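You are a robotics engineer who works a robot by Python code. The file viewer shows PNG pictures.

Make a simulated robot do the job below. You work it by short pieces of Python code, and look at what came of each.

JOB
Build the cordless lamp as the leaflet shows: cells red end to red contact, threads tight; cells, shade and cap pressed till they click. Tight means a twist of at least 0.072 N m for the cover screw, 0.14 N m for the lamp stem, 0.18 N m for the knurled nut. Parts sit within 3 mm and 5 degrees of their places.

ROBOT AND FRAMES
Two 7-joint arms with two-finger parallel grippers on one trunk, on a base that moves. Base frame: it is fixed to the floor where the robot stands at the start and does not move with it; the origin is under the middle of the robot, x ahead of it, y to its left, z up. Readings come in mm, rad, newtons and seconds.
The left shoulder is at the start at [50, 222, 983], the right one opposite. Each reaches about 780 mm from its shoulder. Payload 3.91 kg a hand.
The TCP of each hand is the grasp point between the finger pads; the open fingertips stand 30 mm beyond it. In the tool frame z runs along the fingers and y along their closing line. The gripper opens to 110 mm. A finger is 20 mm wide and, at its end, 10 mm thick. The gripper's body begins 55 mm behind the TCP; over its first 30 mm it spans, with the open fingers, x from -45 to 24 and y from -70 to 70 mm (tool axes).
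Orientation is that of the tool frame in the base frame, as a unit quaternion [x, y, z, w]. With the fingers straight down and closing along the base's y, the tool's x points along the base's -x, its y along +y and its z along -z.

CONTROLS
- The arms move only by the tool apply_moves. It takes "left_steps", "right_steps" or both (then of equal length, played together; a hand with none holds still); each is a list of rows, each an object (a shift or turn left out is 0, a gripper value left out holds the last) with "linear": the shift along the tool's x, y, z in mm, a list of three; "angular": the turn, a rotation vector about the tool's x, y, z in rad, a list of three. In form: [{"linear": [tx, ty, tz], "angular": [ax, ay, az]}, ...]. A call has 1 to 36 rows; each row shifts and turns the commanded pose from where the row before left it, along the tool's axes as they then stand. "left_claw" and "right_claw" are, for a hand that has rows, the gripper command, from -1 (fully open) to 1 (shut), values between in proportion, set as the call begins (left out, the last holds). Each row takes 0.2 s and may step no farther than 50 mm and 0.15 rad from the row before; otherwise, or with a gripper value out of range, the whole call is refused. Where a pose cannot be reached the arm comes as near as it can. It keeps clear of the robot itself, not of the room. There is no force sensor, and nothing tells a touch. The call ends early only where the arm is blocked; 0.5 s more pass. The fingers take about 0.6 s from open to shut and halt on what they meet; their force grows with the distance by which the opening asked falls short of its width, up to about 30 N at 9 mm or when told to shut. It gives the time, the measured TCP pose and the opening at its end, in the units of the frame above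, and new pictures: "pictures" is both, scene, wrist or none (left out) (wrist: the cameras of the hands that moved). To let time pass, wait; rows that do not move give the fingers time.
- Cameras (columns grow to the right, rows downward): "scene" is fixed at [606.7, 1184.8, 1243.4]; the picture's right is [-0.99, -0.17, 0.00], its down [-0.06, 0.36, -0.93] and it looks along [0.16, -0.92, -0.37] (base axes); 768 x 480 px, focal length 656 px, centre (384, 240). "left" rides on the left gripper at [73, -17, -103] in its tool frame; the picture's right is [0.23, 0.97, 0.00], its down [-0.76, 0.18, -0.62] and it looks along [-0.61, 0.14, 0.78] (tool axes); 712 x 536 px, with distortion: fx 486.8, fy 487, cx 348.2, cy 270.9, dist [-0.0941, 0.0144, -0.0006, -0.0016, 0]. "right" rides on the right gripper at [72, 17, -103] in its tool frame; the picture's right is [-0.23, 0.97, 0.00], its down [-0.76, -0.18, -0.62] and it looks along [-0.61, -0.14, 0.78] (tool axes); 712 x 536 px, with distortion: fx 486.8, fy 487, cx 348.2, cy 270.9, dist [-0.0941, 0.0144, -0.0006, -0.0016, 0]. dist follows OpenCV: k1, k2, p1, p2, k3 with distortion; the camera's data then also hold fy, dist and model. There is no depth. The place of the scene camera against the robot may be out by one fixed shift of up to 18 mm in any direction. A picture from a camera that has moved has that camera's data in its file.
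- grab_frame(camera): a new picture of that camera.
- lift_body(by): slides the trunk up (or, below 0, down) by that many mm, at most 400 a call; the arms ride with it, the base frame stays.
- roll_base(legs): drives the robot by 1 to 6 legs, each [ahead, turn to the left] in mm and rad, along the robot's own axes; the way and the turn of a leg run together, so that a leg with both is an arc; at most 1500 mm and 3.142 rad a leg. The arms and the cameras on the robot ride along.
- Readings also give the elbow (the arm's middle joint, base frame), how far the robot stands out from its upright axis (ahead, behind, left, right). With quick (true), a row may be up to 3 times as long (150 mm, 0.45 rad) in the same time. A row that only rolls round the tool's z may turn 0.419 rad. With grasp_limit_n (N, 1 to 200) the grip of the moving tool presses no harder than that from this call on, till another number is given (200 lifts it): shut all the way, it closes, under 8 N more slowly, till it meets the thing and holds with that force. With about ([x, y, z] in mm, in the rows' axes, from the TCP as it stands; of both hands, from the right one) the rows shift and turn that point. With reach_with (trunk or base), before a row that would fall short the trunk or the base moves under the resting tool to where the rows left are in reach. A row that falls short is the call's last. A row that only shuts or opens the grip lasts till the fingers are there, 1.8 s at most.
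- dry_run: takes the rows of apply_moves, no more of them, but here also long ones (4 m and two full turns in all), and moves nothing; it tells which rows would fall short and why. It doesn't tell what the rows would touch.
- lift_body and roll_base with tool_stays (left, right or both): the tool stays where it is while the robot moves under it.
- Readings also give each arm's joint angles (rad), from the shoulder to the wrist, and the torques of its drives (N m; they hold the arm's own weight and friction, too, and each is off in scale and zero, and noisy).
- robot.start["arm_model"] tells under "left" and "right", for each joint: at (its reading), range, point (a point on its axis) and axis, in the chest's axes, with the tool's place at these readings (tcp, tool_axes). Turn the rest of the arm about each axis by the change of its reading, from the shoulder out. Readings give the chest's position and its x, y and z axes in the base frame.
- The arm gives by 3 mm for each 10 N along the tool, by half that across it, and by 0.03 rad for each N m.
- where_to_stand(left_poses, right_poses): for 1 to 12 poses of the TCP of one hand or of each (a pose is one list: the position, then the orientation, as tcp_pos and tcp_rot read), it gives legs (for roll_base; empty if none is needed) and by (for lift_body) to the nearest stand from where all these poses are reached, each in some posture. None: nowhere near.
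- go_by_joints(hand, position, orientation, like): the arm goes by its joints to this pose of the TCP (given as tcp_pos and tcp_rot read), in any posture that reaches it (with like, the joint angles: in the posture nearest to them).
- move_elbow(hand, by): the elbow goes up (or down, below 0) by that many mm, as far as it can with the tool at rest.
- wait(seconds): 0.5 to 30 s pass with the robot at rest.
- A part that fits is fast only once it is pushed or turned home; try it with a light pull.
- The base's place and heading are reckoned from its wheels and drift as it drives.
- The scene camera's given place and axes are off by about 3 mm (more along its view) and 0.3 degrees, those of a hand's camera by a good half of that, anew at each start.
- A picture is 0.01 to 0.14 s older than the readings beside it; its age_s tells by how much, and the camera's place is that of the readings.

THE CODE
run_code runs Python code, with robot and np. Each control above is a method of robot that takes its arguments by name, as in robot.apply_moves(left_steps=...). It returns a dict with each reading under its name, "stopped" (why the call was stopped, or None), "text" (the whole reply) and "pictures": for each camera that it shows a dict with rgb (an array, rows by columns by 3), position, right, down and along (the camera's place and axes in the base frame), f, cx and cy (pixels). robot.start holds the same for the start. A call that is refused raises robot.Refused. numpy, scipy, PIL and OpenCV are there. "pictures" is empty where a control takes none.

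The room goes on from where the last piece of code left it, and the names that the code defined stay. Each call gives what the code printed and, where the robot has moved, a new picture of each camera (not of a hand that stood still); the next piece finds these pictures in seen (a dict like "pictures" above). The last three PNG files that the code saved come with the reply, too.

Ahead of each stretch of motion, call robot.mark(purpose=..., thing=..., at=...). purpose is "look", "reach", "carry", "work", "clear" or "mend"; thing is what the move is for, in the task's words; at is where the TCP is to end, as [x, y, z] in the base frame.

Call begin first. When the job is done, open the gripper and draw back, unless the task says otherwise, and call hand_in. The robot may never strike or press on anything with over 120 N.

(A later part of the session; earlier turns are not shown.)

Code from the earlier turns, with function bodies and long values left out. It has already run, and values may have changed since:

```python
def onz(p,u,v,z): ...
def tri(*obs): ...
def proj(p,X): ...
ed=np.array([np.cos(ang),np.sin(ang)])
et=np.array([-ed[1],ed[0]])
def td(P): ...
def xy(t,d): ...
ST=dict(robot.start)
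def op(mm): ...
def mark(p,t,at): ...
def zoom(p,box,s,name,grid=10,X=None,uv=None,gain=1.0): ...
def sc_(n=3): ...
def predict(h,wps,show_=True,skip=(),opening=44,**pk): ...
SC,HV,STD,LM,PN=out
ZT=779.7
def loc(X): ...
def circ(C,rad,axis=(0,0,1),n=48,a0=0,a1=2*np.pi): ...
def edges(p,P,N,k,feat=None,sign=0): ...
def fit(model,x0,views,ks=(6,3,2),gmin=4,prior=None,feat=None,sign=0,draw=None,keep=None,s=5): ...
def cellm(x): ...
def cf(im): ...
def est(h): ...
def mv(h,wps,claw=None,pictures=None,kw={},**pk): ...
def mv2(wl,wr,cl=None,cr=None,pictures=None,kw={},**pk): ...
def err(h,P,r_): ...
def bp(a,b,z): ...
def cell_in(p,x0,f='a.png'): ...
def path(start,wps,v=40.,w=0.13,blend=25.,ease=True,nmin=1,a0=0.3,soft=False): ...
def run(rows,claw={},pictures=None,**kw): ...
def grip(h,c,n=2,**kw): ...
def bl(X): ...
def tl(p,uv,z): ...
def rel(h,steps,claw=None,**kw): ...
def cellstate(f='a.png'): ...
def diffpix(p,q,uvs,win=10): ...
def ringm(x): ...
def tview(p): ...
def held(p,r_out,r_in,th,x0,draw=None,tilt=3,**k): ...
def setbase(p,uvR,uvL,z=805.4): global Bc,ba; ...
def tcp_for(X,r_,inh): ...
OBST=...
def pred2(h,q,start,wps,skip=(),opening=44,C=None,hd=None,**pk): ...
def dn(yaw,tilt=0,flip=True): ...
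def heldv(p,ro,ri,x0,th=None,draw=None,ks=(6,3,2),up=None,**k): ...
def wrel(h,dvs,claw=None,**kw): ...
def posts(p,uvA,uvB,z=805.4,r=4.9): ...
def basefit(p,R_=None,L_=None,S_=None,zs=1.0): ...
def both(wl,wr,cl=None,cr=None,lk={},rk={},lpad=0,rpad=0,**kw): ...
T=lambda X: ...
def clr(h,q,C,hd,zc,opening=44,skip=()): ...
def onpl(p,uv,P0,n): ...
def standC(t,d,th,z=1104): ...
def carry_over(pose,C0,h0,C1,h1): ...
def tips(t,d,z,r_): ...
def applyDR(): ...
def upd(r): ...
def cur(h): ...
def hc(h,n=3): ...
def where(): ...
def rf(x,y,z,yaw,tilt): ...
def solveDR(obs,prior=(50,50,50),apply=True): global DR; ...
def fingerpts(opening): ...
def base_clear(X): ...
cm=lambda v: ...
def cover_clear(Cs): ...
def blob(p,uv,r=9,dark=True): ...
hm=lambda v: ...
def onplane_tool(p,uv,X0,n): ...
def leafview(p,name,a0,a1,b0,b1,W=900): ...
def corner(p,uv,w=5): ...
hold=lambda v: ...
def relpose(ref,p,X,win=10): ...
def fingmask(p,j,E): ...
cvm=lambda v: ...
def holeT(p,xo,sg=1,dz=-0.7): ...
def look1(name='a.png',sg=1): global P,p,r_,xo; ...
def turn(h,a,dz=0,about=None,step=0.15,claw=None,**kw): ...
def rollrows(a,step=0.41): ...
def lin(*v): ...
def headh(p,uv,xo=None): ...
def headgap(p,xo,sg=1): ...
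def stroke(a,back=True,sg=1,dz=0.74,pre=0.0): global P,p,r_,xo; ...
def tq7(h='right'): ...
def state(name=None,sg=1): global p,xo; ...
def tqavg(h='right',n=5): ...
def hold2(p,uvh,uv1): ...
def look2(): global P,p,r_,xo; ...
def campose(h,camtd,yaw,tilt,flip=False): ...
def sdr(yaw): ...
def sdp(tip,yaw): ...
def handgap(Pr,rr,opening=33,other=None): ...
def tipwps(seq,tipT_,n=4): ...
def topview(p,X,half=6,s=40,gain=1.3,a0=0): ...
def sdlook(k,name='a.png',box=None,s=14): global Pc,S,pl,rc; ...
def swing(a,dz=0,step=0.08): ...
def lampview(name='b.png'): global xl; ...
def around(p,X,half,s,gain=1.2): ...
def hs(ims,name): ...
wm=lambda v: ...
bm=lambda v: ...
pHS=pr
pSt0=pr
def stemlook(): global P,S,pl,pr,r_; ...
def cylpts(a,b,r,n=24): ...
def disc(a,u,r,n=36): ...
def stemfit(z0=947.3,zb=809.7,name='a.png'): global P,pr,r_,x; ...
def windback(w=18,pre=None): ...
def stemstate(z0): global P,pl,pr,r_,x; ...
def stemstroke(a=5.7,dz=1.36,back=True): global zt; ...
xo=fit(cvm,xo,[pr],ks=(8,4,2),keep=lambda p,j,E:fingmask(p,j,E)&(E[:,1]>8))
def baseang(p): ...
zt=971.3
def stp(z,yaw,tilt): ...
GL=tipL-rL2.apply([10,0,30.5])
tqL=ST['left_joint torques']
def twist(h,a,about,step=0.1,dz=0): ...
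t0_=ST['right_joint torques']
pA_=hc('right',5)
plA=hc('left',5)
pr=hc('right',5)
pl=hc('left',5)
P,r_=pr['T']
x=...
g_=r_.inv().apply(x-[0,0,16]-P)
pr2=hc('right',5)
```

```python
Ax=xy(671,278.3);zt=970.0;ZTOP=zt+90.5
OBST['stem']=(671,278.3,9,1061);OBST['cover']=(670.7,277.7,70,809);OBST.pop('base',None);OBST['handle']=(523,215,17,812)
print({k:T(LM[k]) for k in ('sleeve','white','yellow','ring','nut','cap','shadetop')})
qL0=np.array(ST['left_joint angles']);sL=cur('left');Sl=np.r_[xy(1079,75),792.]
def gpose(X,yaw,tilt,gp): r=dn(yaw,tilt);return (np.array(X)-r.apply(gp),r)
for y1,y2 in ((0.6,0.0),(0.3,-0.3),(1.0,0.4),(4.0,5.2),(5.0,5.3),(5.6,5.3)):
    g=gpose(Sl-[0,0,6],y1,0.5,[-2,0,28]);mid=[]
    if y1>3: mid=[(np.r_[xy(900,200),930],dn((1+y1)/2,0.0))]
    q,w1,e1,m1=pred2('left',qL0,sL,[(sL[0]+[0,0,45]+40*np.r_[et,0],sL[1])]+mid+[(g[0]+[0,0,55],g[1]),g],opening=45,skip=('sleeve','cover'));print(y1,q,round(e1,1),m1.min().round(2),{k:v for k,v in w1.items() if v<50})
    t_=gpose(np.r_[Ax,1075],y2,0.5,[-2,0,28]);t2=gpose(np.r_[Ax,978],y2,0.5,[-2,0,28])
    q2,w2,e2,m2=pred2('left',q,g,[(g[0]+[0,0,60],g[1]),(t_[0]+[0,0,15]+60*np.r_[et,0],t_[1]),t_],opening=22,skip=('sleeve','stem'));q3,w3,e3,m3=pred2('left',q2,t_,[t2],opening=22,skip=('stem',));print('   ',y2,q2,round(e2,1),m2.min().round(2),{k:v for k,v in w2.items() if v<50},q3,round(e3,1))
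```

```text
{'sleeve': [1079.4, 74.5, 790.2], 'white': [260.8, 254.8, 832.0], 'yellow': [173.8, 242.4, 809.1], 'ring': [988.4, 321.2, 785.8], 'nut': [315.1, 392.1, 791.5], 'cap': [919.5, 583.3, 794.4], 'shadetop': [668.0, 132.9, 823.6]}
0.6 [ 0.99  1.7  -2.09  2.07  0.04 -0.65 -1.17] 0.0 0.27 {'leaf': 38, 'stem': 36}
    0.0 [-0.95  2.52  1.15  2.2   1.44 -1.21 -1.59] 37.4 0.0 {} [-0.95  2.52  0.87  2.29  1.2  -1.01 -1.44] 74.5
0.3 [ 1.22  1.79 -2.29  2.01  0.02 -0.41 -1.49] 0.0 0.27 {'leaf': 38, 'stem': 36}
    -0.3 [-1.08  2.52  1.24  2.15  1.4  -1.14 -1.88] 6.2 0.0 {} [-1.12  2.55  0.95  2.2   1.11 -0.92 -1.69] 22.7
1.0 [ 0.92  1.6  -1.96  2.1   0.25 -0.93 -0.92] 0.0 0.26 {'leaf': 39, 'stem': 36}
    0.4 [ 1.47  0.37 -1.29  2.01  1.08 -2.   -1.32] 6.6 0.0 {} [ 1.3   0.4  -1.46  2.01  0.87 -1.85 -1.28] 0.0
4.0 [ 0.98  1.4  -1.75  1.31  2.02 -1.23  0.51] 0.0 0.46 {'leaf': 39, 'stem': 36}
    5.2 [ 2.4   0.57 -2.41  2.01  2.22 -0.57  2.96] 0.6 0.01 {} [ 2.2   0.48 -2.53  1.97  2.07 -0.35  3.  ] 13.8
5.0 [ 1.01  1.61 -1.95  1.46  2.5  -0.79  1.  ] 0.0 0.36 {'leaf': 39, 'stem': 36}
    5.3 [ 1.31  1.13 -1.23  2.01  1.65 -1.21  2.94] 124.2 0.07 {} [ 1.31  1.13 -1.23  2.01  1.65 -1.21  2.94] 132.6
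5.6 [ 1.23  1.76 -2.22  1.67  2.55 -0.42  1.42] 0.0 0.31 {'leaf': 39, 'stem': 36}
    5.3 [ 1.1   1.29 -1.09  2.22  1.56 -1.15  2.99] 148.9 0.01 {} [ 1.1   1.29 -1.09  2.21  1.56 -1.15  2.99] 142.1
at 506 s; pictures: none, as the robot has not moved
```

```python
for y1,y2 in ((1.6,0.6),(2.2,1.2),(2.8,1.8),(3.14,2.4)):
    g=gpose(np.r_[Sl[:2],ZT+2],y1,0,[0,0,30.5])
    wps=[(sL[0]+[0,0,45]+40*np.r_[et,0],sL[1]),(g[0]+[0,0,70],g[1]),g]
    q,w1,e1,m1=pred2('left',qL0,sL,wps,opening=45,skip=('sleeve','cover'));print(y1,q,round(e1,1),m1.min().round(2),{k:v for k,v in w1.items() if v<50})
    t_=gpose(np.r_[Ax,1075],y2,0,[0,0,30.5]);t2=gpose(np.r_[Ax,982],y2,0,[0,0,30.5])
    q2,w2,e2,m2=pred2('left',q,g,[(g[0]+[0,0,60],g[1]),(t_[0]+[0,0,15]+60*np.r_[et,0],t_[1]),t_],opening=22,skip=('sleeve','stem'));q3,w3,e3,m3=pred2('left',q2,t_,[t2],opening=22,skip=('stem',));print('   ',y2,q2,round(e2,1),m2.min().round(2),{k:v for k,v in w2.items() if v<50},q3,round(e3,1))
qR0=np.array(ST['right_joint angles']);sR=cur('right');Wh=np.r_[xy(260.8,254.8),832.];print(qR0)
OBST['socket']=(335.5,259.8,14,816);OBST['yellow']=(174,242,30,810)
for y1,y2,tl_ in ((0.0,0.9,0.45),(0.5,1.2,0.45),(1.2,1.2,0.45),(0.0,0.9,0.0)):
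    g=gpose(Wh,y1,tl_,[0,0,20])
    wps=[(sR[0]+sR[1].apply([0,0,-50]),sR[1]),(np.r_[xy(480,190),1000],dn((y1+0.65)/2,0.48)),(g[0]+[0,0,60],g[1]),g]
    q,w1,e1,m1=pred2('right',qR0,sR,wps,opening=104,skip=('white',));print(y1,q,round(e1,1),m1.min().round(2),{k:v for k,v in w1.items() if v<50})
    t_=gpose(np.r_[Ax,1118],y2,tl_,[0,0,20]);t2=gpose(np.r_[Ax,1028],y2,tl_,[0,0,20])
    q2,w2,e2,m2=pred2('right',q,g,[(g[0]+[0,0,80],g[1]),(t_[0]+[0,0,15]-100*np.r_[et,0],t_[1]),t_],opening=84,skip=('white','stem'));q3,w3,e3,m3=pred2('right',q2,t_,[t2],opening=84,skip=('stem',));print('   ',y2,q2,round(e2,1),m2.min().round(2),{k:v for k,v in w2.items() if v<50},q3,round(e3,1))
```

```text
1.6 [ 0.94  1.63 -1.76  1.83  1.35 -0.77 -1.29] 0.0 0.53 {'leaf': 39, 'stem': 36}
    0.6 [ 1.57  0.43 -1.3   1.68  1.6  -1.83 -1.32] 0.0 0.14 {} [ 1.41  0.46 -1.41  1.72  1.44 -1.68 -1.33] 0.0
2.2 [ 0.93  1.63 -1.76  1.83  1.35 -0.77 -0.69] 0.0 0.52 {'leaf': 39, 'stem': 36}
    1.2 [ 1.56  0.43 -1.3   1.68  1.6  -1.84 -0.72] 0.0 0.14 {} [ 1.41  0.46 -1.41  1.72  1.44 -1.68 -0.73] 0.0
2.8 [ 0.93  1.63 -1.75  1.83  1.35 -0.77 -0.09] 0.0 0.51 {'leaf': 38, 'stem': 36}
    1.8 [ 1.56  0.43 -1.3   1.68  1.59 -1.84 -0.12] 0.0 0.14 {} [ 1.4   0.46 -1.4   1.72  1.43 -1.68 -0.13] 0.0
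3.14 [ 0.92  1.63 -1.75  1.83  1.35 -0.77  0.25] 0.0 0.51 {'leaf': 39, 'stem': 36}
    2.4 [ 1.56  0.43 -1.3   1.68  1.59 -1.84  0.48] 0.0 0.14 {} [ 1.4   0.46 -1.4   1.72  1.43 -1.68  0.47] 0.0
[ 1.16  0.24 -1.4   1.85 -2.36  1.42  0.92]
0.0 [ 0.75  1.33 -1.38  2.04 -2.48  0.86  1.07] 0.0 0.02 {'stem': 18, 'socket': 2, 'yellow': 8}
    0.9 [ 1.52  0.22 -1.21  1.76 -1.83  1.56  0.62] 0.0 0.21 {'socket': 23, 'yellow': 28} [ 1.36  0.26 -1.34  1.81 -2.    1.42  0.63] 0.0
0.5 [ 0.8   1.39 -1.41  1.94 -2.07  0.62  0.25] 0.0 0.04 {'stem': 18, 'socket': 17, 'yellow': 20}
    1.2 [ 1.53  0.26 -1.23  1.71 -1.68  1.47  0.26] 0.0 0.31 {'socket': 34, 'yellow': 35} [ 1.37  0.3  -1.34  1.75 -1.84  1.33  0.25] 0.0
1.2 [ 0.85  1.32 -1.37  1.69 -1.39  0.8  -1.02] 0.0 0.1 {'stem': 18}
    1.2 [ 1.57  0.27 -1.27  1.71 -1.65  1.44  0.26] 0.0 0.43 {} [ 1.41  0.3  -1.38  1.75 -1.81  1.3   0.26] 0.0
0.0 [ 0.9   1.14 -1.3   1.75 -1.91  1.28  0.66] 0.0 0.04 {'stem': 18, 'socket': 6, 'yellow': 12}
    0.9 [ 1.61 -0.05 -1.23  1.27 -1.63  1.9   0.45] 0.0 0.03 {'socket': 26, 'yellow': 31} [ 1.45 -0.01 -1.34  1.35 -1.74  1.77  0.46] 0.0
at 506 s; pictures: none, as the robot has not moved
```

```python
gS=gpose(np.r_[Sl[:2],ZT+2],1.6,0,[0,0,30.5]);gW=gpose(Wh,1.35,0.45,[0,0,20])
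wl=[(sL[0]+[0,0,14],sL[1]),(sL[0]+[0,0,50]+50*np.r_[et,0]-10*np.r_[ed,0],sL[1]),(gS[0]+[0,0,55],gS[1])]
wr=[(sR[0]+sR[1].apply([0,0,-55]),sR[1]),(np.r_[xy(480,215),1000],dn(1.0,0.48)),(gW[0]+[0,0,62],gW[1])]
predict('left',wl,opening=45,skip=('cover',));predict('right',wr,opening=104)
mark('clear','lamp stem',wr[0][0])
grip('right',op(45),n=2)
mark('reach','brass sleeve',wl[-1][0])
both(wl,wr,op(44),op(104),lk=dict(blend=14),rk=dict(blend=25))
pl=hc('left',8);pr=hc('right',8);S=sc_(8)
u,v=proj(pl,Sl)[0].astype(int);zoom(pl,(u-60,v-60,u+60,v+50),7,'a.png',gain=1.2,X=circ(Sl,10.5,n=16))
zoom(pr,(180,20,540,330),3,'b.png',gain=1.0,X=circ(Wh,42,n=24));zoom(S,(290,60,380,270),5,'c.png',gain=1.2)
```

```text
q end [ 0.98  1.76 -1.65  1.95  1.41 -0.92 -1.34] min [ 0.98  0.53 -1.65  1.22  1.41 -1.35 -1.62] max [ 1.16  1.76 -1.47  1.96  1.8  -0.92 -1.34] err 0.0 swivel 1.06 {'leaf': 38, 'wall': 270, 'white': 379, 'shade': 79, 'nut': 357, 'cap': 233, 'ring': 118, 'sleeve': 48, 'handle': 171, 'stem': 33, 'socket': 333, 'yellow': 480, 'fin': 105}
q end [ 0.93  1.38 -1.28  1.75 -1.33  1.02 -1.12] min [ 0.93  0.25 -1.39  1.75 -2.34  0.98 -1.12] max [ 1.21  1.38 -1.26  2.31 -1.33  1.52  0.96] err 0.0 swivel 1.43 {'leaf': 108, 'wall': 348, 'white': 52, 'shade': 139, 'cover': 148, 'nut': 121, 'cap': 416, 'ring': 308, 'sleeve': 417, 'handle': 148, 'stem': 16, 'socket': 99, 'yellow': 100, 'fin': 211}
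opening 44.7
rows 15 15
at 511 s; pictures: scene, right, left, a.png, b.png, c.png
```

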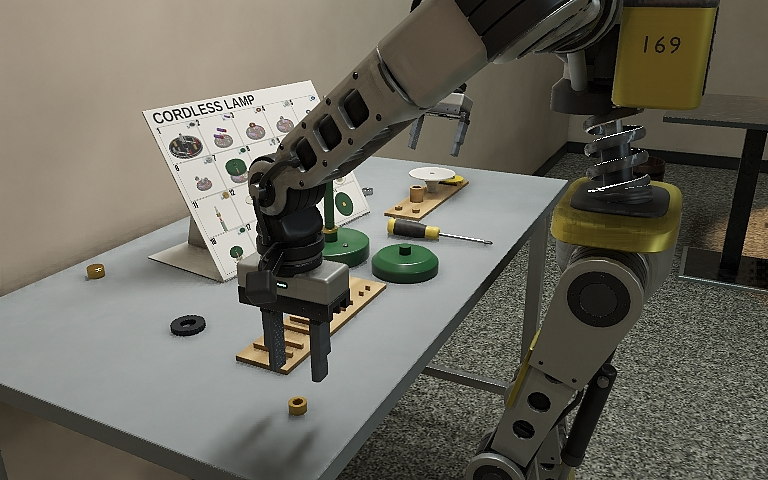

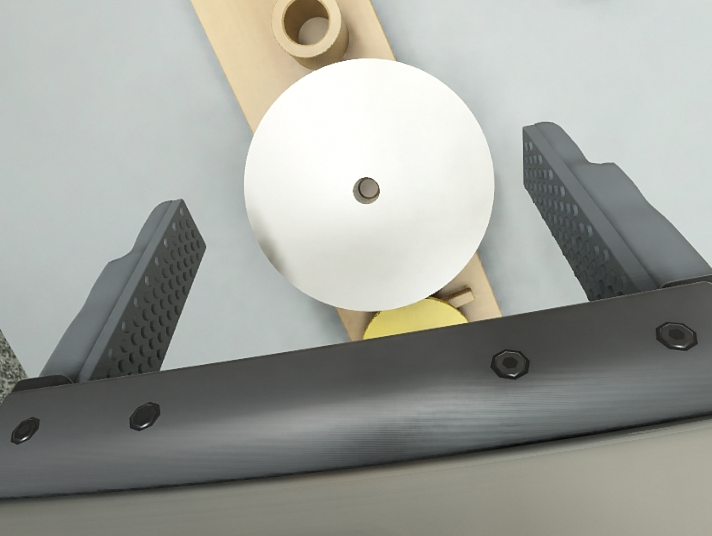

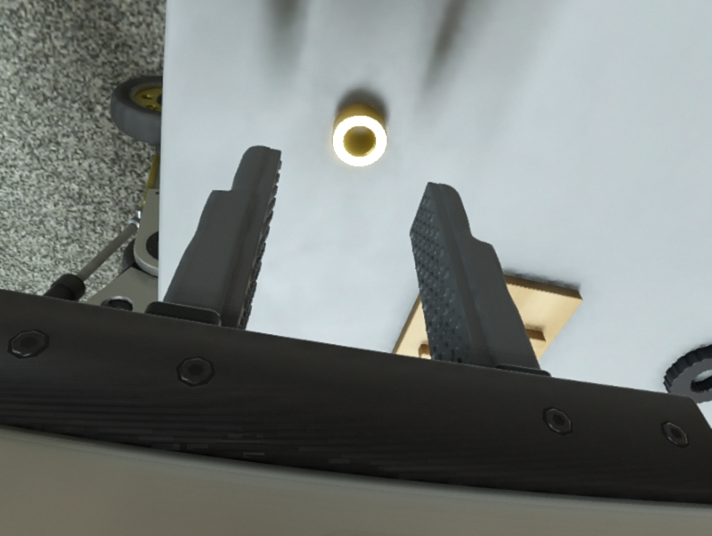

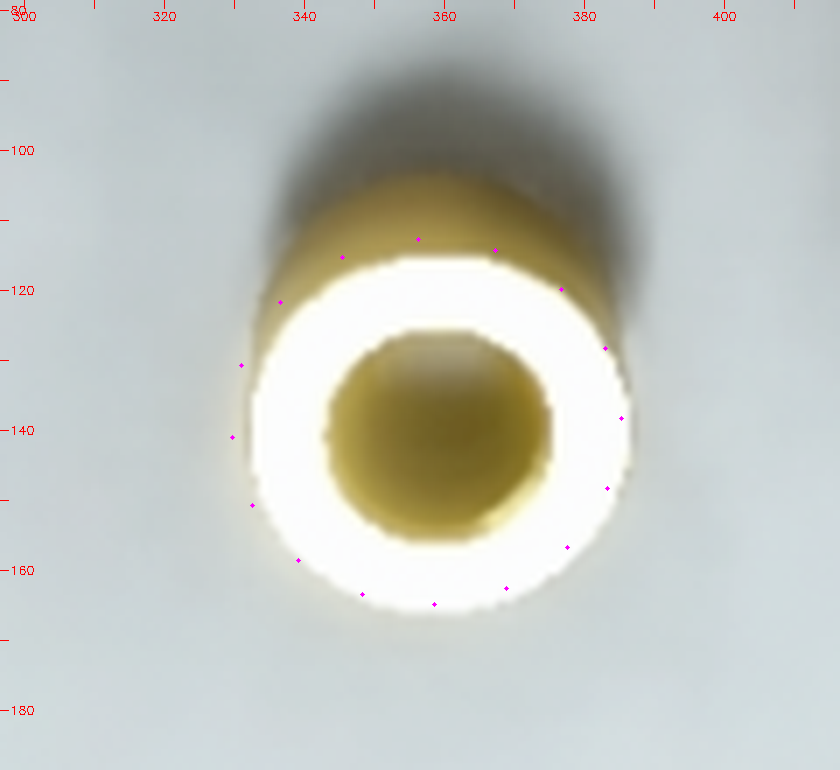

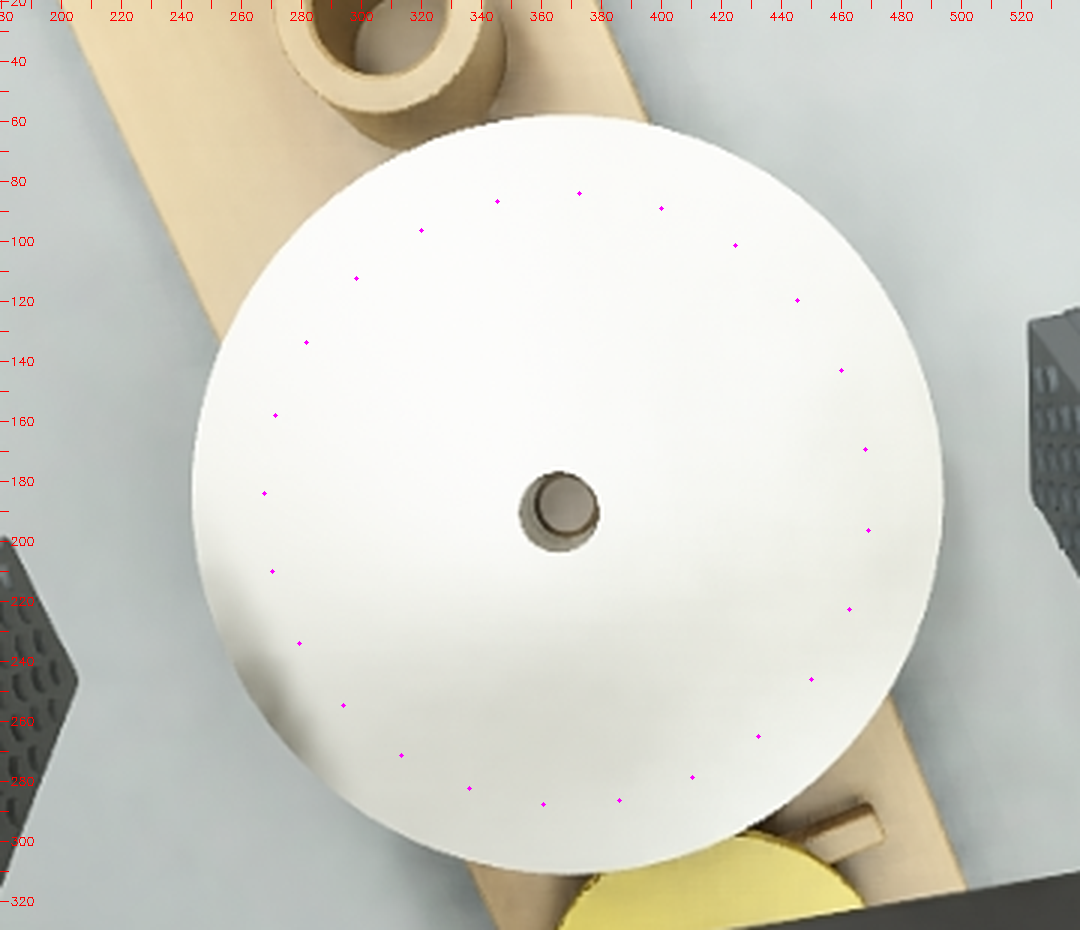

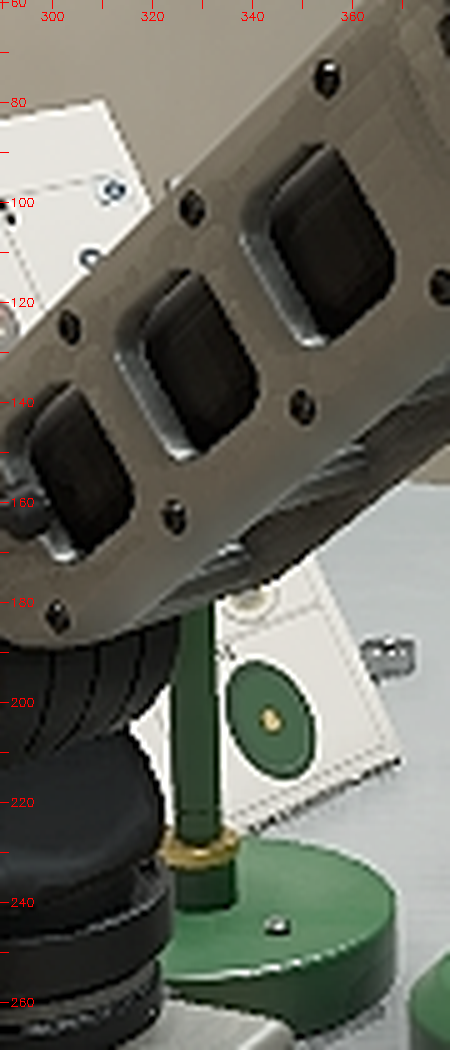

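```python
x=fit(lambda v:[np.vstack([circ([v[0],v[1],ZT],v[2]),circ([v[0],v[1],v[3]],v[2])])],[*onz(pl,359.3,140.8,793)[:2],10,793],[pl],ks=(4,2),gmin=2);print(T(np.r_[x[:2],x[3]]),x[2],T(onz(pl,359.3,140.8,x[3])),T(tri((pl,359.3,140.8),(S,297.5,401))[0]))
Sl=np.r_[x[:2],x[3]]
pWh=pr
for z in (828,832,836):
    w_=fit(lambda v:[circ([v[0],v[1],z],v[2])],[*Wh[:2],52],[pr],ks=(8,4,2),gmin=2);print(z,td(w_[:2]),w_[2],T(onz(pr,366,190,z)))
w_=fit(lambda v:[circ(v[:3],v[3])],[*Wh,52],[pr,pHS,pSt0],ks=(8,4,2),gmin=2,keep=lambda p,j,E:(E[:,1]>4));print(T(w_[:3]),w_[3])
zoom(S,(400,160,470,200),14,'a.png',X=circ(w_[:3],w_[3],n=24));zoom(S,(280,385,315,425),16,'b.png',gain=1.2)
```

```text
fit [822.93 583.78  10.22 792.24] n 86 median 0.21
[1078.5, 75.9, 792.2] 10.217178480479388 [1078.8, 75.8, 792.2] [1077.1, 76.2, 788.5]
fit [ 745.68 -249.78   53.29] n 396 median 0.1
828 [260.51 254.07] 53.289314551075016 [260.6, 254.2, 828.0]
fit [ 746.08 -249.76   52.26] n 396 median 0.1
832 [260.64 254.44] 52.25886596967604 [260.7, 254.6, 832.0]
fit [ 746.48 -249.75   51.23] n 396 median 0.1
836 [260.78 254.81] 51.22841694783623 [260.9, 255.0, 836.0]
fit [ 745.99 -249.82  831.68   52.31] n 713 median 0.24
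[260.6, 254.4, 831.7] 52.3090008009462
at 511 s; pictures: a.png, b.png
```

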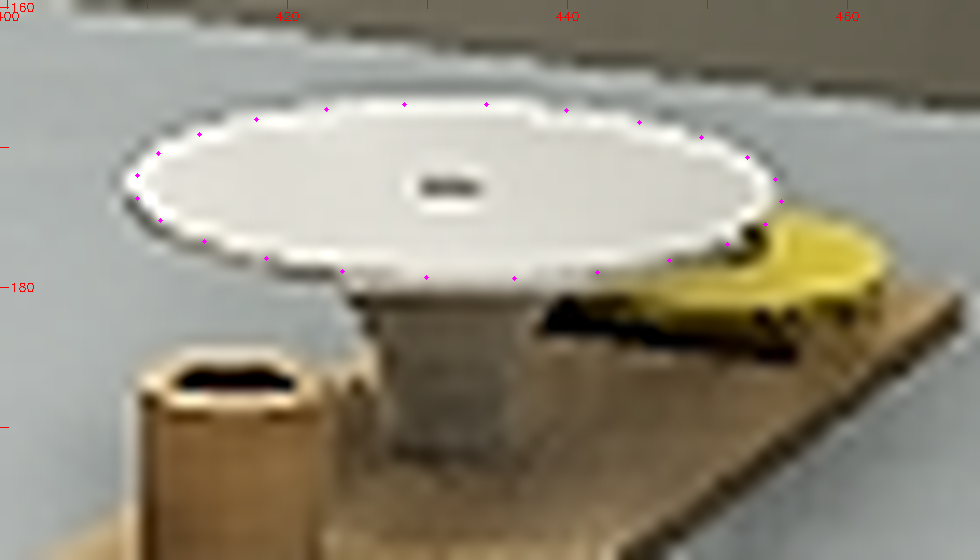

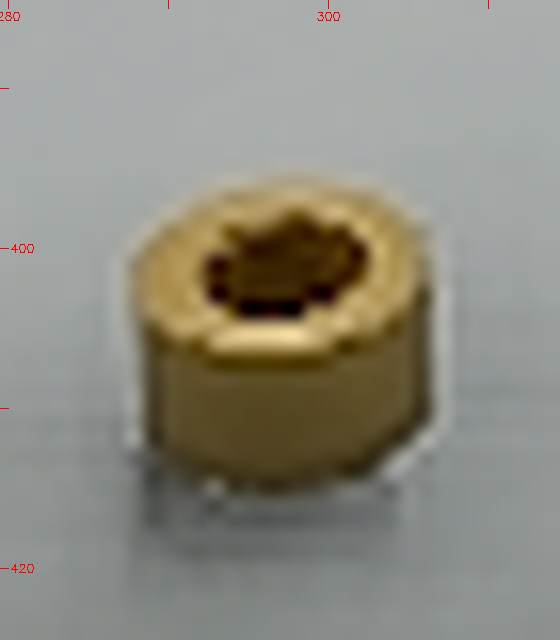

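```python
Wh=w_[:3].copy();RW=52.3
gS=gpose(np.r_[Sl[:2],ZT+2.2],1.6,0,[0,0,30.5]);gW=gpose(Wh,1.35,0.45,[0,0,20])
mark('reach','brass sleeve',gS[0])
both([gS],[(gW[0]+[0,0,17],gW[1])],op(36),-1,lk=dict(v=25),rk=dict(v=25))
pl=hc('left',6);pr=hc('right',6);print(ST['right_opening'],cur('left')[0]-gS[0])
w_=fit(lambda v:[circ(v[:3],RW)],Wh,[pr],ks=(8,4,2),gmin=2,keep=fingmask);P,r_=pr['T'];print(T(w_),r_.inv().apply(w_-[0,0,-17]-P))
x=fit(lambda v:[np.vstack([circ(v-[0,0,12.4],10.2),circ(v,10.2)])],Sl,[pl],ks=(6,3,2),gmin=2,keep=fingmask,prior=[5,5,1.5]);print(T(x),pl['T'][1].inv().apply(x-pl['T'][0]))
```

```text
rows 5 5
110.0 [0.17 0.72 0.11]
fit [ 746.53 -250.    832.2 ] n 404 median 0.1
[260.5, 254.9, 832.2] [-1.08  0.91 21.98]
fit [822.59 584.65 792.69] n 115 median 0.17
[1079.2, 75.3, 792.7] [-0.04 -0.61 19.81]
at 514 s; pictures: scene, right, left
```

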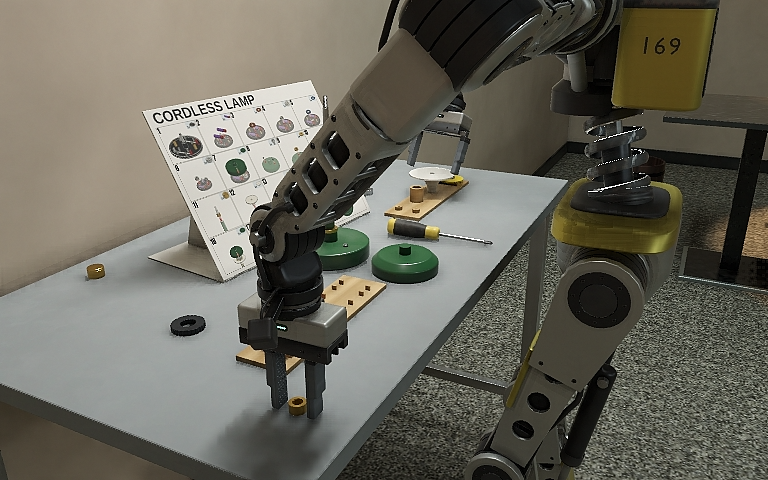

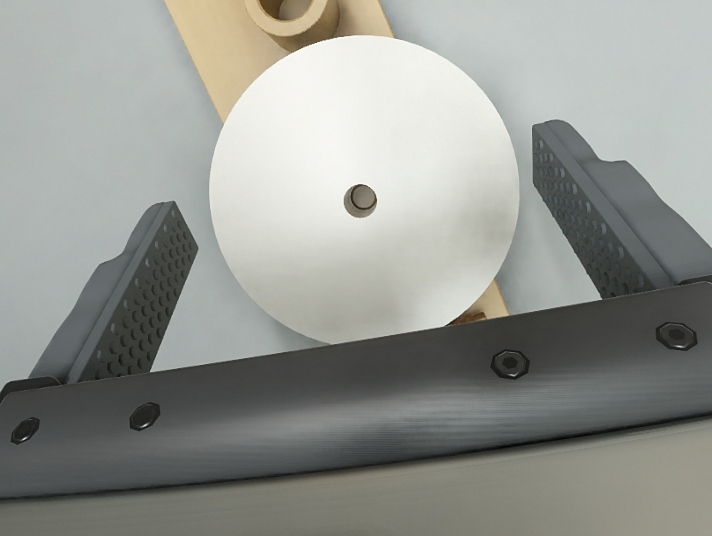

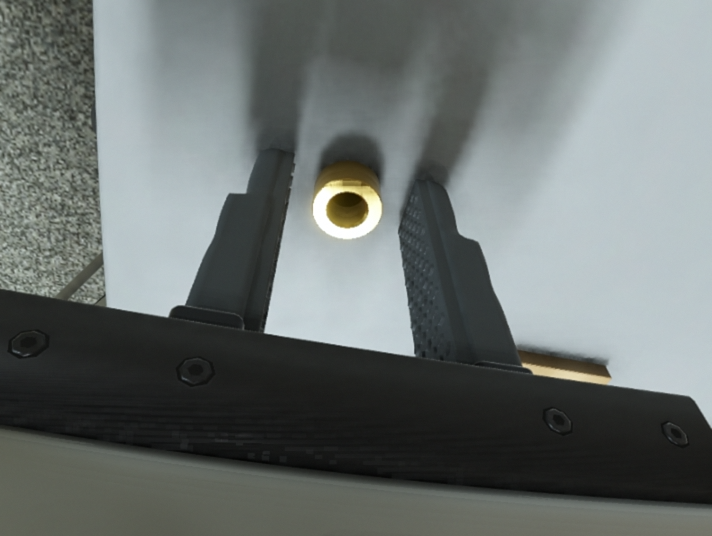

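```python
dv=r_.inv().apply([0,0,-1]);yv=np.array([0,1.1,0])
mark('reach','white diffuser',P-[0,0,19])
run({'left':[{}]*5,'right':[lin(*(yv*0.7+dv*2)),lin(*(yv*0.3+dv*4)),lin(*(dv*6)),lin(*(dv*5)),lin(*(dv*2))]},{'left':1,'right':-1})
pl=hc('left',6);pr=hc('right',6);print(ST['left_opening'])
w_=fit(lambda v:[circ(v[:3],RW)],Wh,[pr],ks=(8,4,2),gmin=2,keep=fingmask);P,r_=pr['T'];print(T(w_),r_.inv().apply(w_-P))
x=fit(lambda v:[np.vstack([circ(v-[0,0,12.4],10.2),circ(v,10.2)])],x,[pl],ks=(6,3,2),gmin=2,keep=fingmask,prior=[5,5,0.7]);inSl=pl['T'][1].inv().apply(x-pl['T'][0]);print(T(x),inSl)
zoom(pl,(290,140,410,260),7,'a.png',gain=1.2,X=np.vstack([circ(x,10.2,n=16),circ(x,6,n=16)]))
```

```text
19.8
fit [ 746.95 -248.89  831.77] n 349 median 0.12
[261.7, 255.0, 831.8] [ 0.15  0.4  18.88]
fit [823.13 584.52 792.76] n 55 median 0.12
[1079.2, 75.8, 792.8] [-0.02 -0.06 19.69]
at 515 s; pictures: scene, right, left, a.png
```

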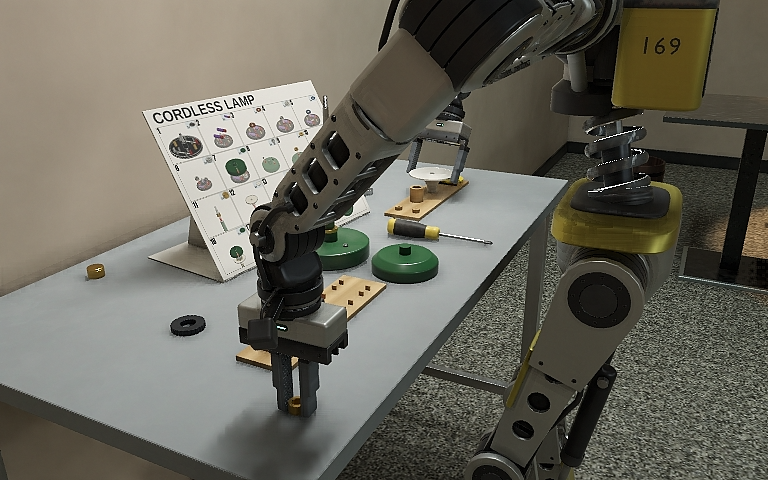

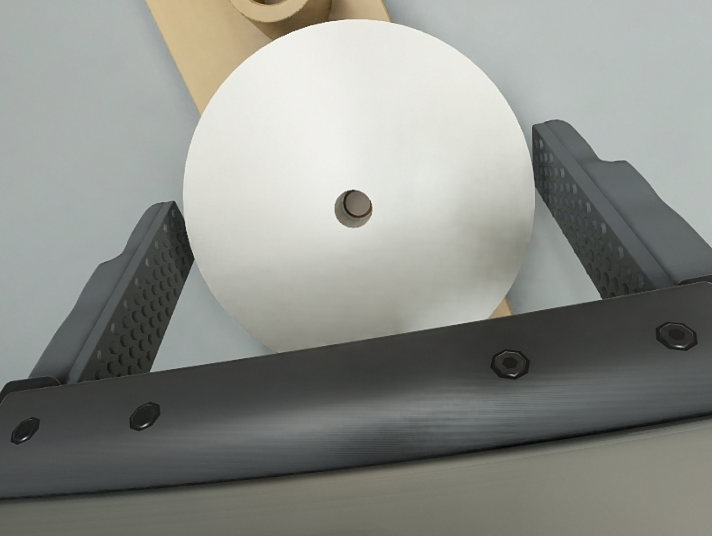

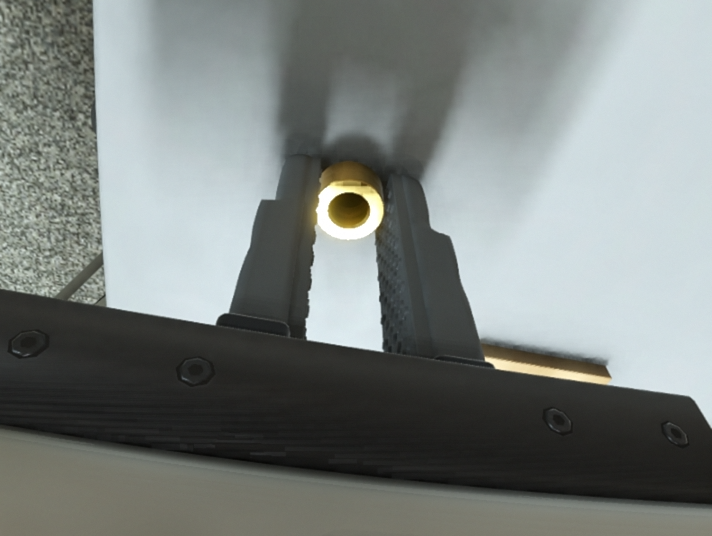

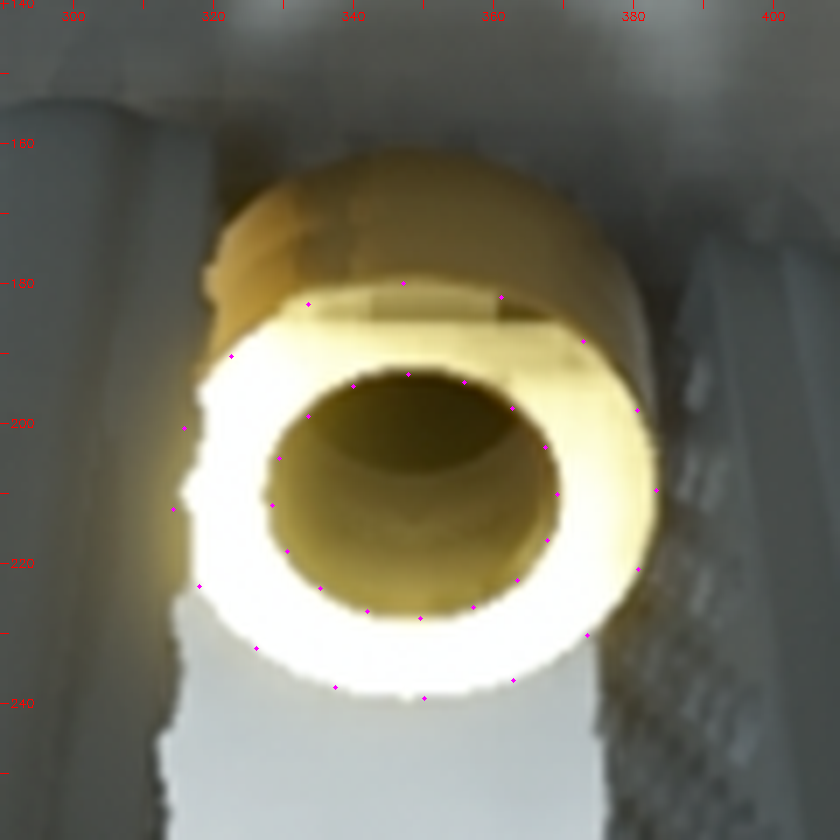

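```python
sL=cur('left');rL=dn(0.9,0);TS=np.r_[Ax,ZTOP+14+12.4]-rL.apply(inSl)
wl=[(sL[0]+[0,0,70],sL[1]),(TS+[0,0,8]+70*np.r_[et,0]-35*np.r_[ed,0],rL),(TS,rL)]
predict('left',wl,opening=20,skip=('sleeve',))
mark('carry','brass sleeve',TS)
both(wl,None,1,1,lk=dict(blend=25,soft=True))
pl=hc('left',8);pr=hc('right',6);print(ST['left_opening'],ST['right_opening'])
def stemL(p,name='a.png'):
    P,r_=p['T'];v0=proj(p,np.r_[Ax,zt])[0][1]
    a=fit(lambda v:[circ(v[:3],9.03)],np.r_[Ax,zt],[p],ks=(8,4,2),keep=lambda p,j,E:(E[:,1]<v0+8),prior=[5,5,1])
    zoom(p,(290,30,410,260),4.5,name,gain=1.3,X=np.vstack([circ(a,9.03,n=16),circ(a+[0,0,70.5],5,n=12),circ(a+[0,0,90.5],3.1,n=8)]));return a
a=stemL(pl);print(T(a),T(pl['T'][0]+pl['T'][1].apply(inSl)))
xo=fit(cvm,xo,[pl],ks=(8,4,2),keep=lambda p,j,E:fingmask(p,j,E)&(E[:,1]>8));print(td(xo),xo[2])
```

```text
q end [ 1.58  0.43 -1.3   1.68  1.61 -1.85 -1.02] min [ 0.97  0.43 -1.74  1.68  1.36 -1.87 -1.33] max [ 1.58  1.79 -1.24  2.25  1.67 -0.82 -1.  ] err 0.0 swivel 1.76 {'leaf': 189, 'wall': 329, 'white': 424, 'shade': 218, 'cover': 226, 'nut': 437, 'cap': 419, 'ring': 198, 'handle': 294, 'stem': 17, 'socket': 397, 'yellow': 520, 'fin': 228}
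rows 20 0
19.6 101.6
fit [891.77 132.22 969.94] n 37 median 0.38
[668.8, 277.9, 969.9] [670.2, 278.3, 1087.8]
fit [892.17 133.6  808.77] n 115 median 0.08
[670.22 277.88] 808.7664475131497
at 519 s; pictures: scene, right, left, a.png
```

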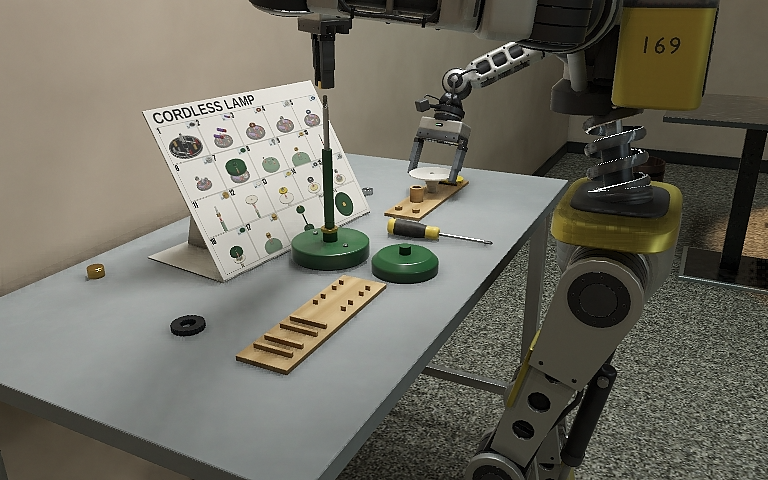

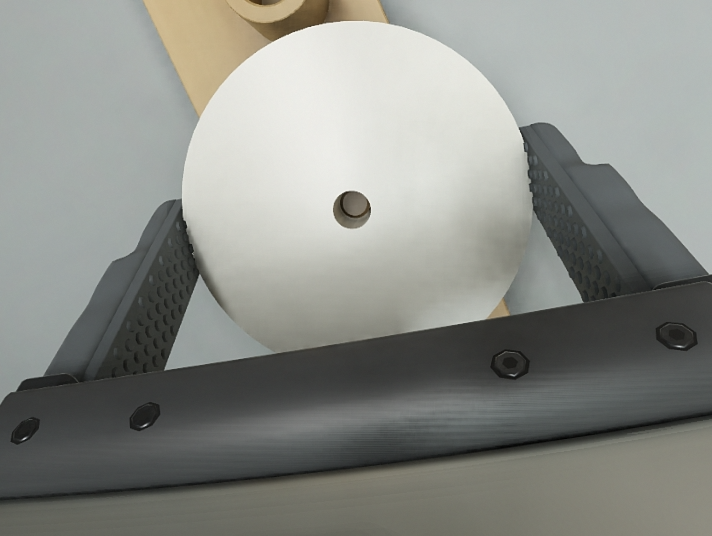

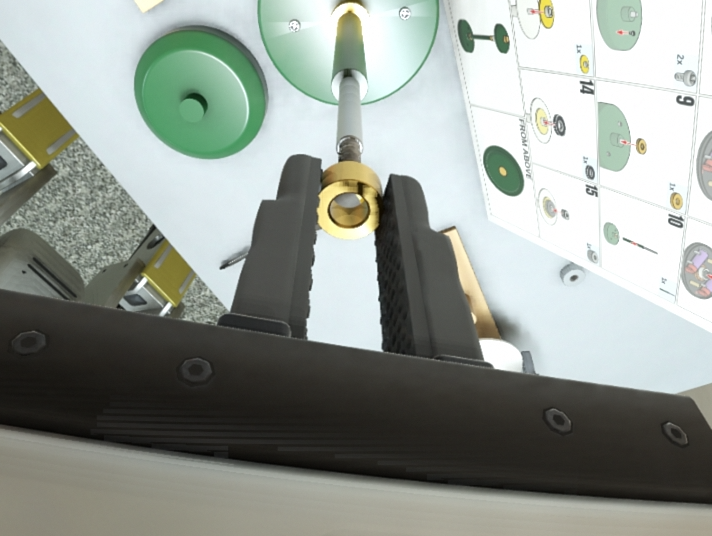

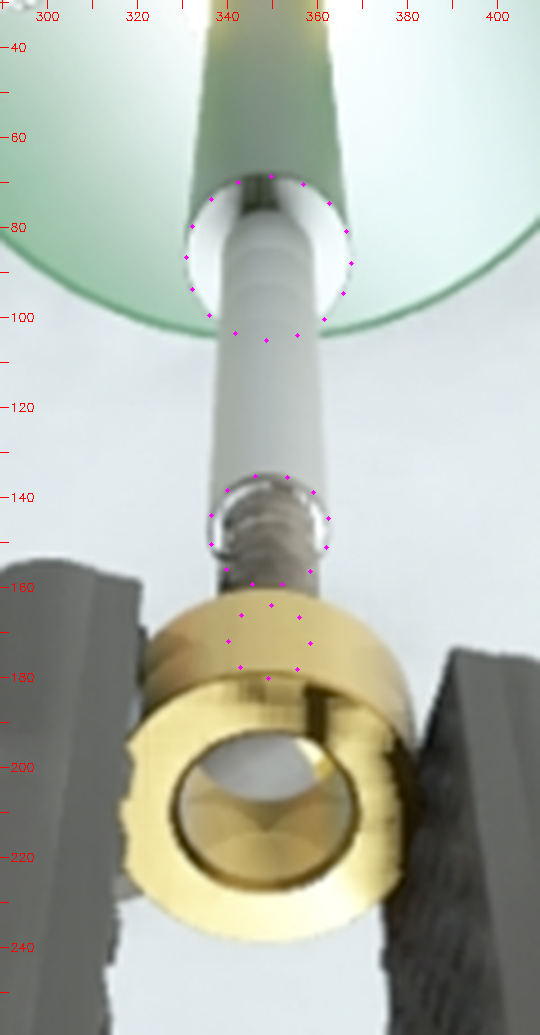

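```python
sh=onz(pl,349,146.6,zt+70.5);print(T(sh));P,r_=pl['T'];s_=P+r_.apply(inSl);d_=np.r_[(sh[:2]*0.6+a[:2]*0.4)-s_[:2],0];print(d_)
mark('carry','brass sleeve',P+d_-[0,0,95])
wrel('left',[d_*0.6-[0,0,3],d_*0.4-[0,0,6],[0,0,-6],[0,0,-5],[0,0,-3]])
pl=hc('left',6);a=stemL(pl);P,r_=pl['T'];print(T(a),T(P+r_.apply(inSl)));S=sc_(6);zoom(S,(300,60,350,130),12,'b.png',gain=1.3)
```

```text
[669.2, 278.0, 1040.5]
[-0.69 -0.97  0.  ]
fit [890.54 132.84 969.93] n 38 median 0.48
[669.0, 276.6, 969.9] [668.8, 277.4, 1063.1]
at 521 s; pictures: scene, left, a.png, b.png
```

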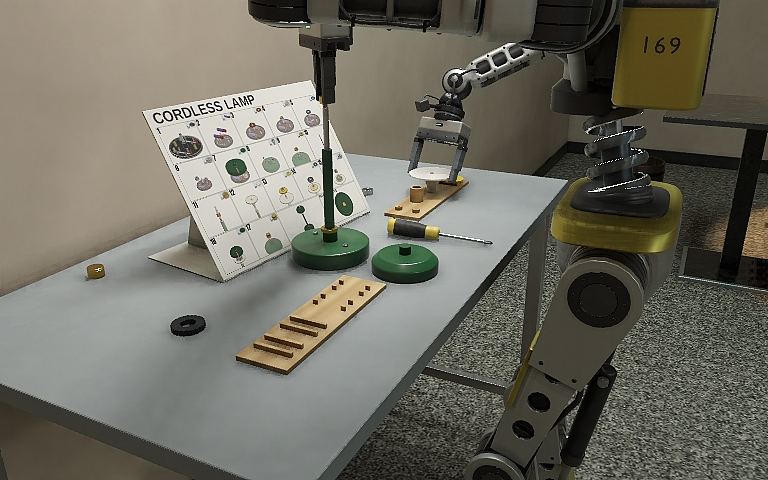

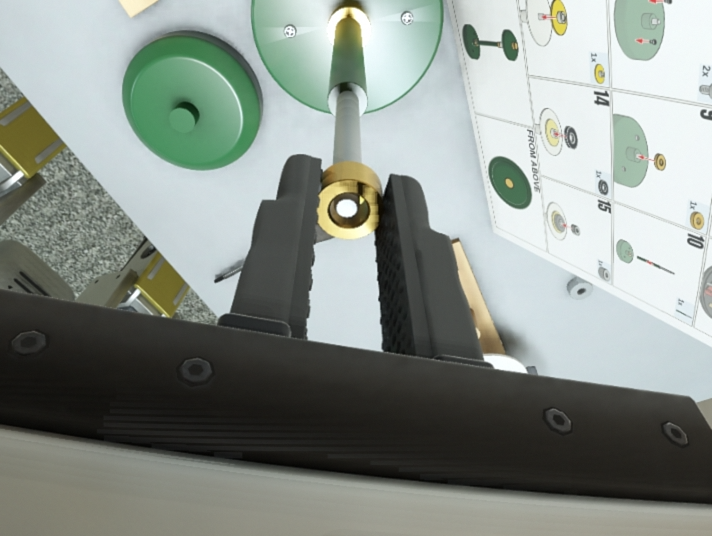

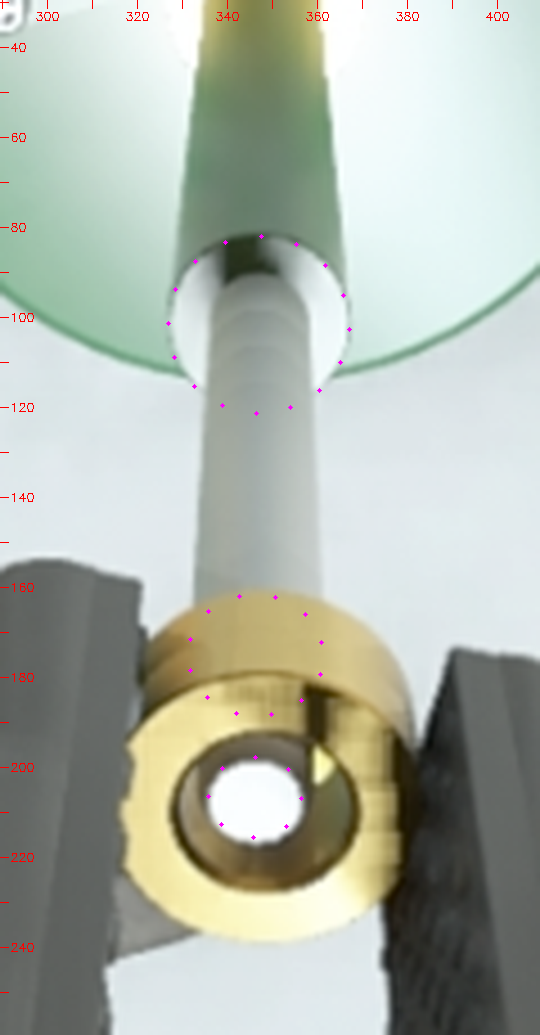

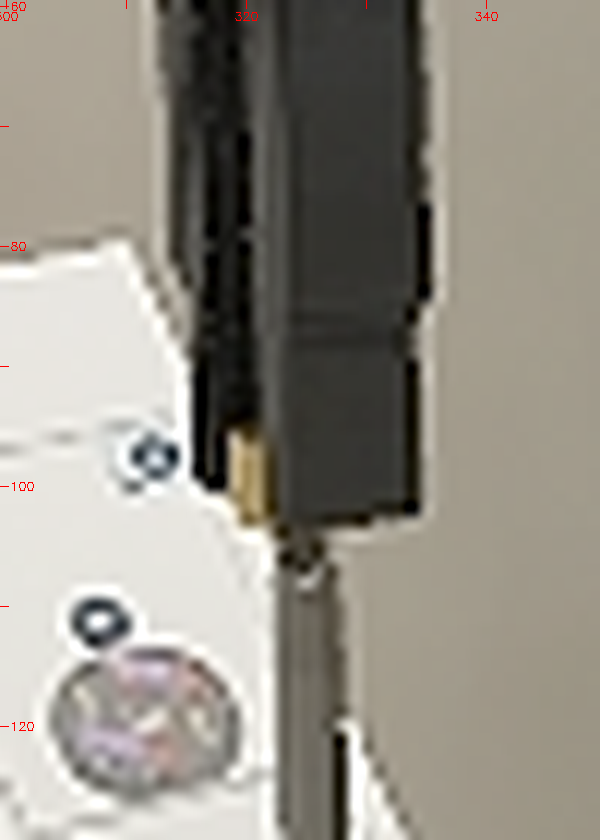

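```python
rel('left',[[-0.5,-0.6,2],[0,0,5],[0,0,5],[0,0,3]])
pl=hc('left',6);a=stemL(pl);P,r_=pl['T'];print(T(a),T(P+r_.apply(inSl)),ST['left_joint torques'])
```

```text
fit [890.44 132.69 969.92] n 39 median 0.45
[668.8, 276.5, 969.9] [670.0, 277.0, 1049.0] [10.56, -0.41, 4.57, 0.31, 0.03, 0.15, 0.17]
at 522 s; pictures: scene, left, a.png
```

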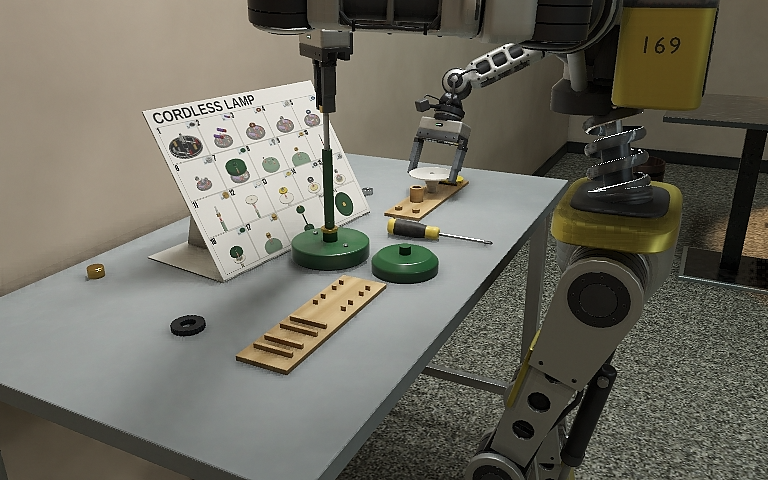

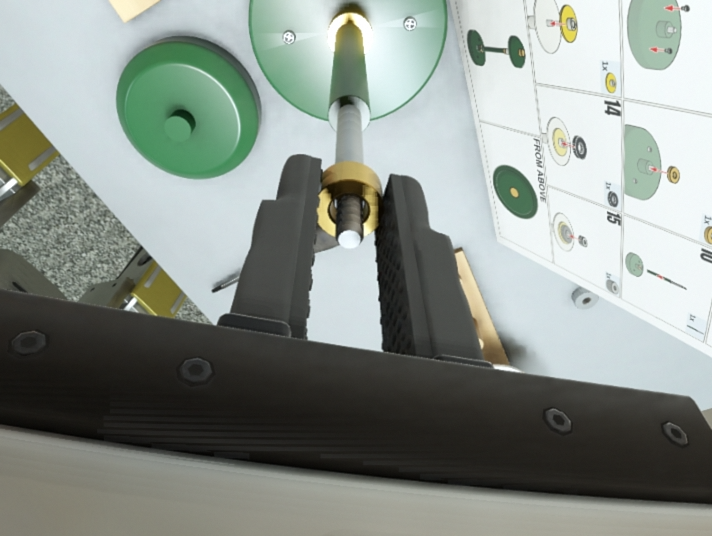

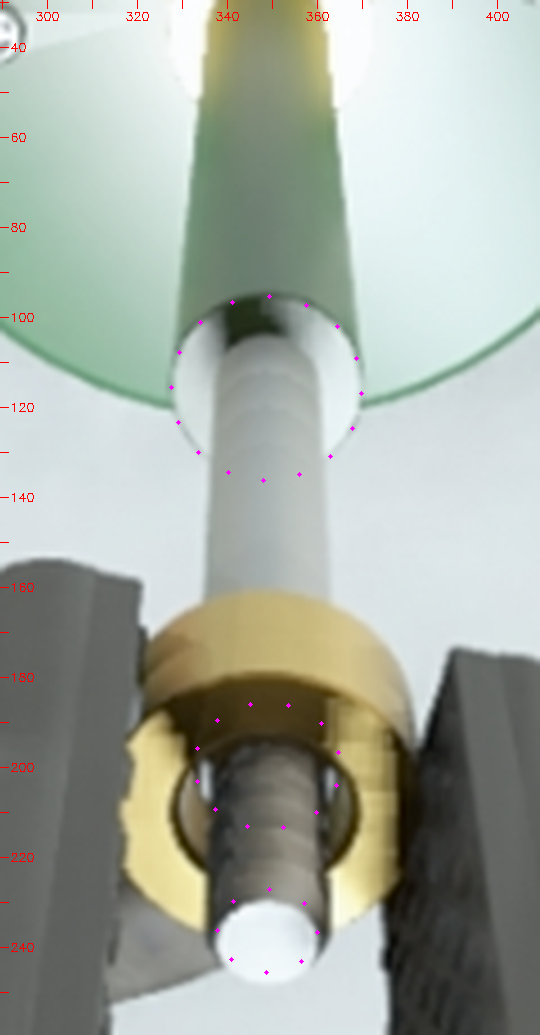

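```python
mark('carry','brass sleeve',P-[0,0,54])
dv=r_.inv().apply([0,0,-1]);rel('left',[dv*k+np.array([-0.12,0,0]) for k in (6,13,15,13,6,1.5)])
mark('clear','brass sleeve',P+[0,0,-35]+60*np.r_[et,0])
grip('left',op(45),n=2)
pl=hc('left',6);a=stemL(pl);P,r_=pl['T'];print(T(a),T(P))
Rg_=np.r_[xy(988.4,321.2),786.];gR=gpose(np.r_[Rg_[:2],ZT+2],1.3,0,[0,0,30.5])
wl=[(P+r_.apply([45,0,-18]),r_),(P+r_.apply([130,-20,-10]),r_),(gR[0]+[0,0,55],gR[1])]
predict('left',wl,opening=45);print(ST['left_elbow'])
```

```text
opening 44.6
fit [891.09 133.   970.04] n 33 median 0.37
[669.3, 277.0, 970.0] [668.2, 276.4, 1014.7]
q end [ 1.23  0.97 -1.58  1.29  1.46 -1.24 -1.54] min [ 1.23  0.48 -1.58  1.29  1.45 -1.62 -1.54] max [ 1.54  0.97 -1.5   1.7   1.55 -1.24 -1.06] err 0.0 swivel 1.45 {'leaf': 80, 'wall': 268, 'white': 383, 'shade': 175, 'cover': 169, 'nut': 383, 'cap': 221, 'ring': 51, 'sleeve': 220, 'handle': 225, 'stem': 14, 'socket': 349, 'yellow': 484, 'fin': 120}
[861.1, 419.7, 1198.7]
at 524 s; pictures: scene, left, a.png
```

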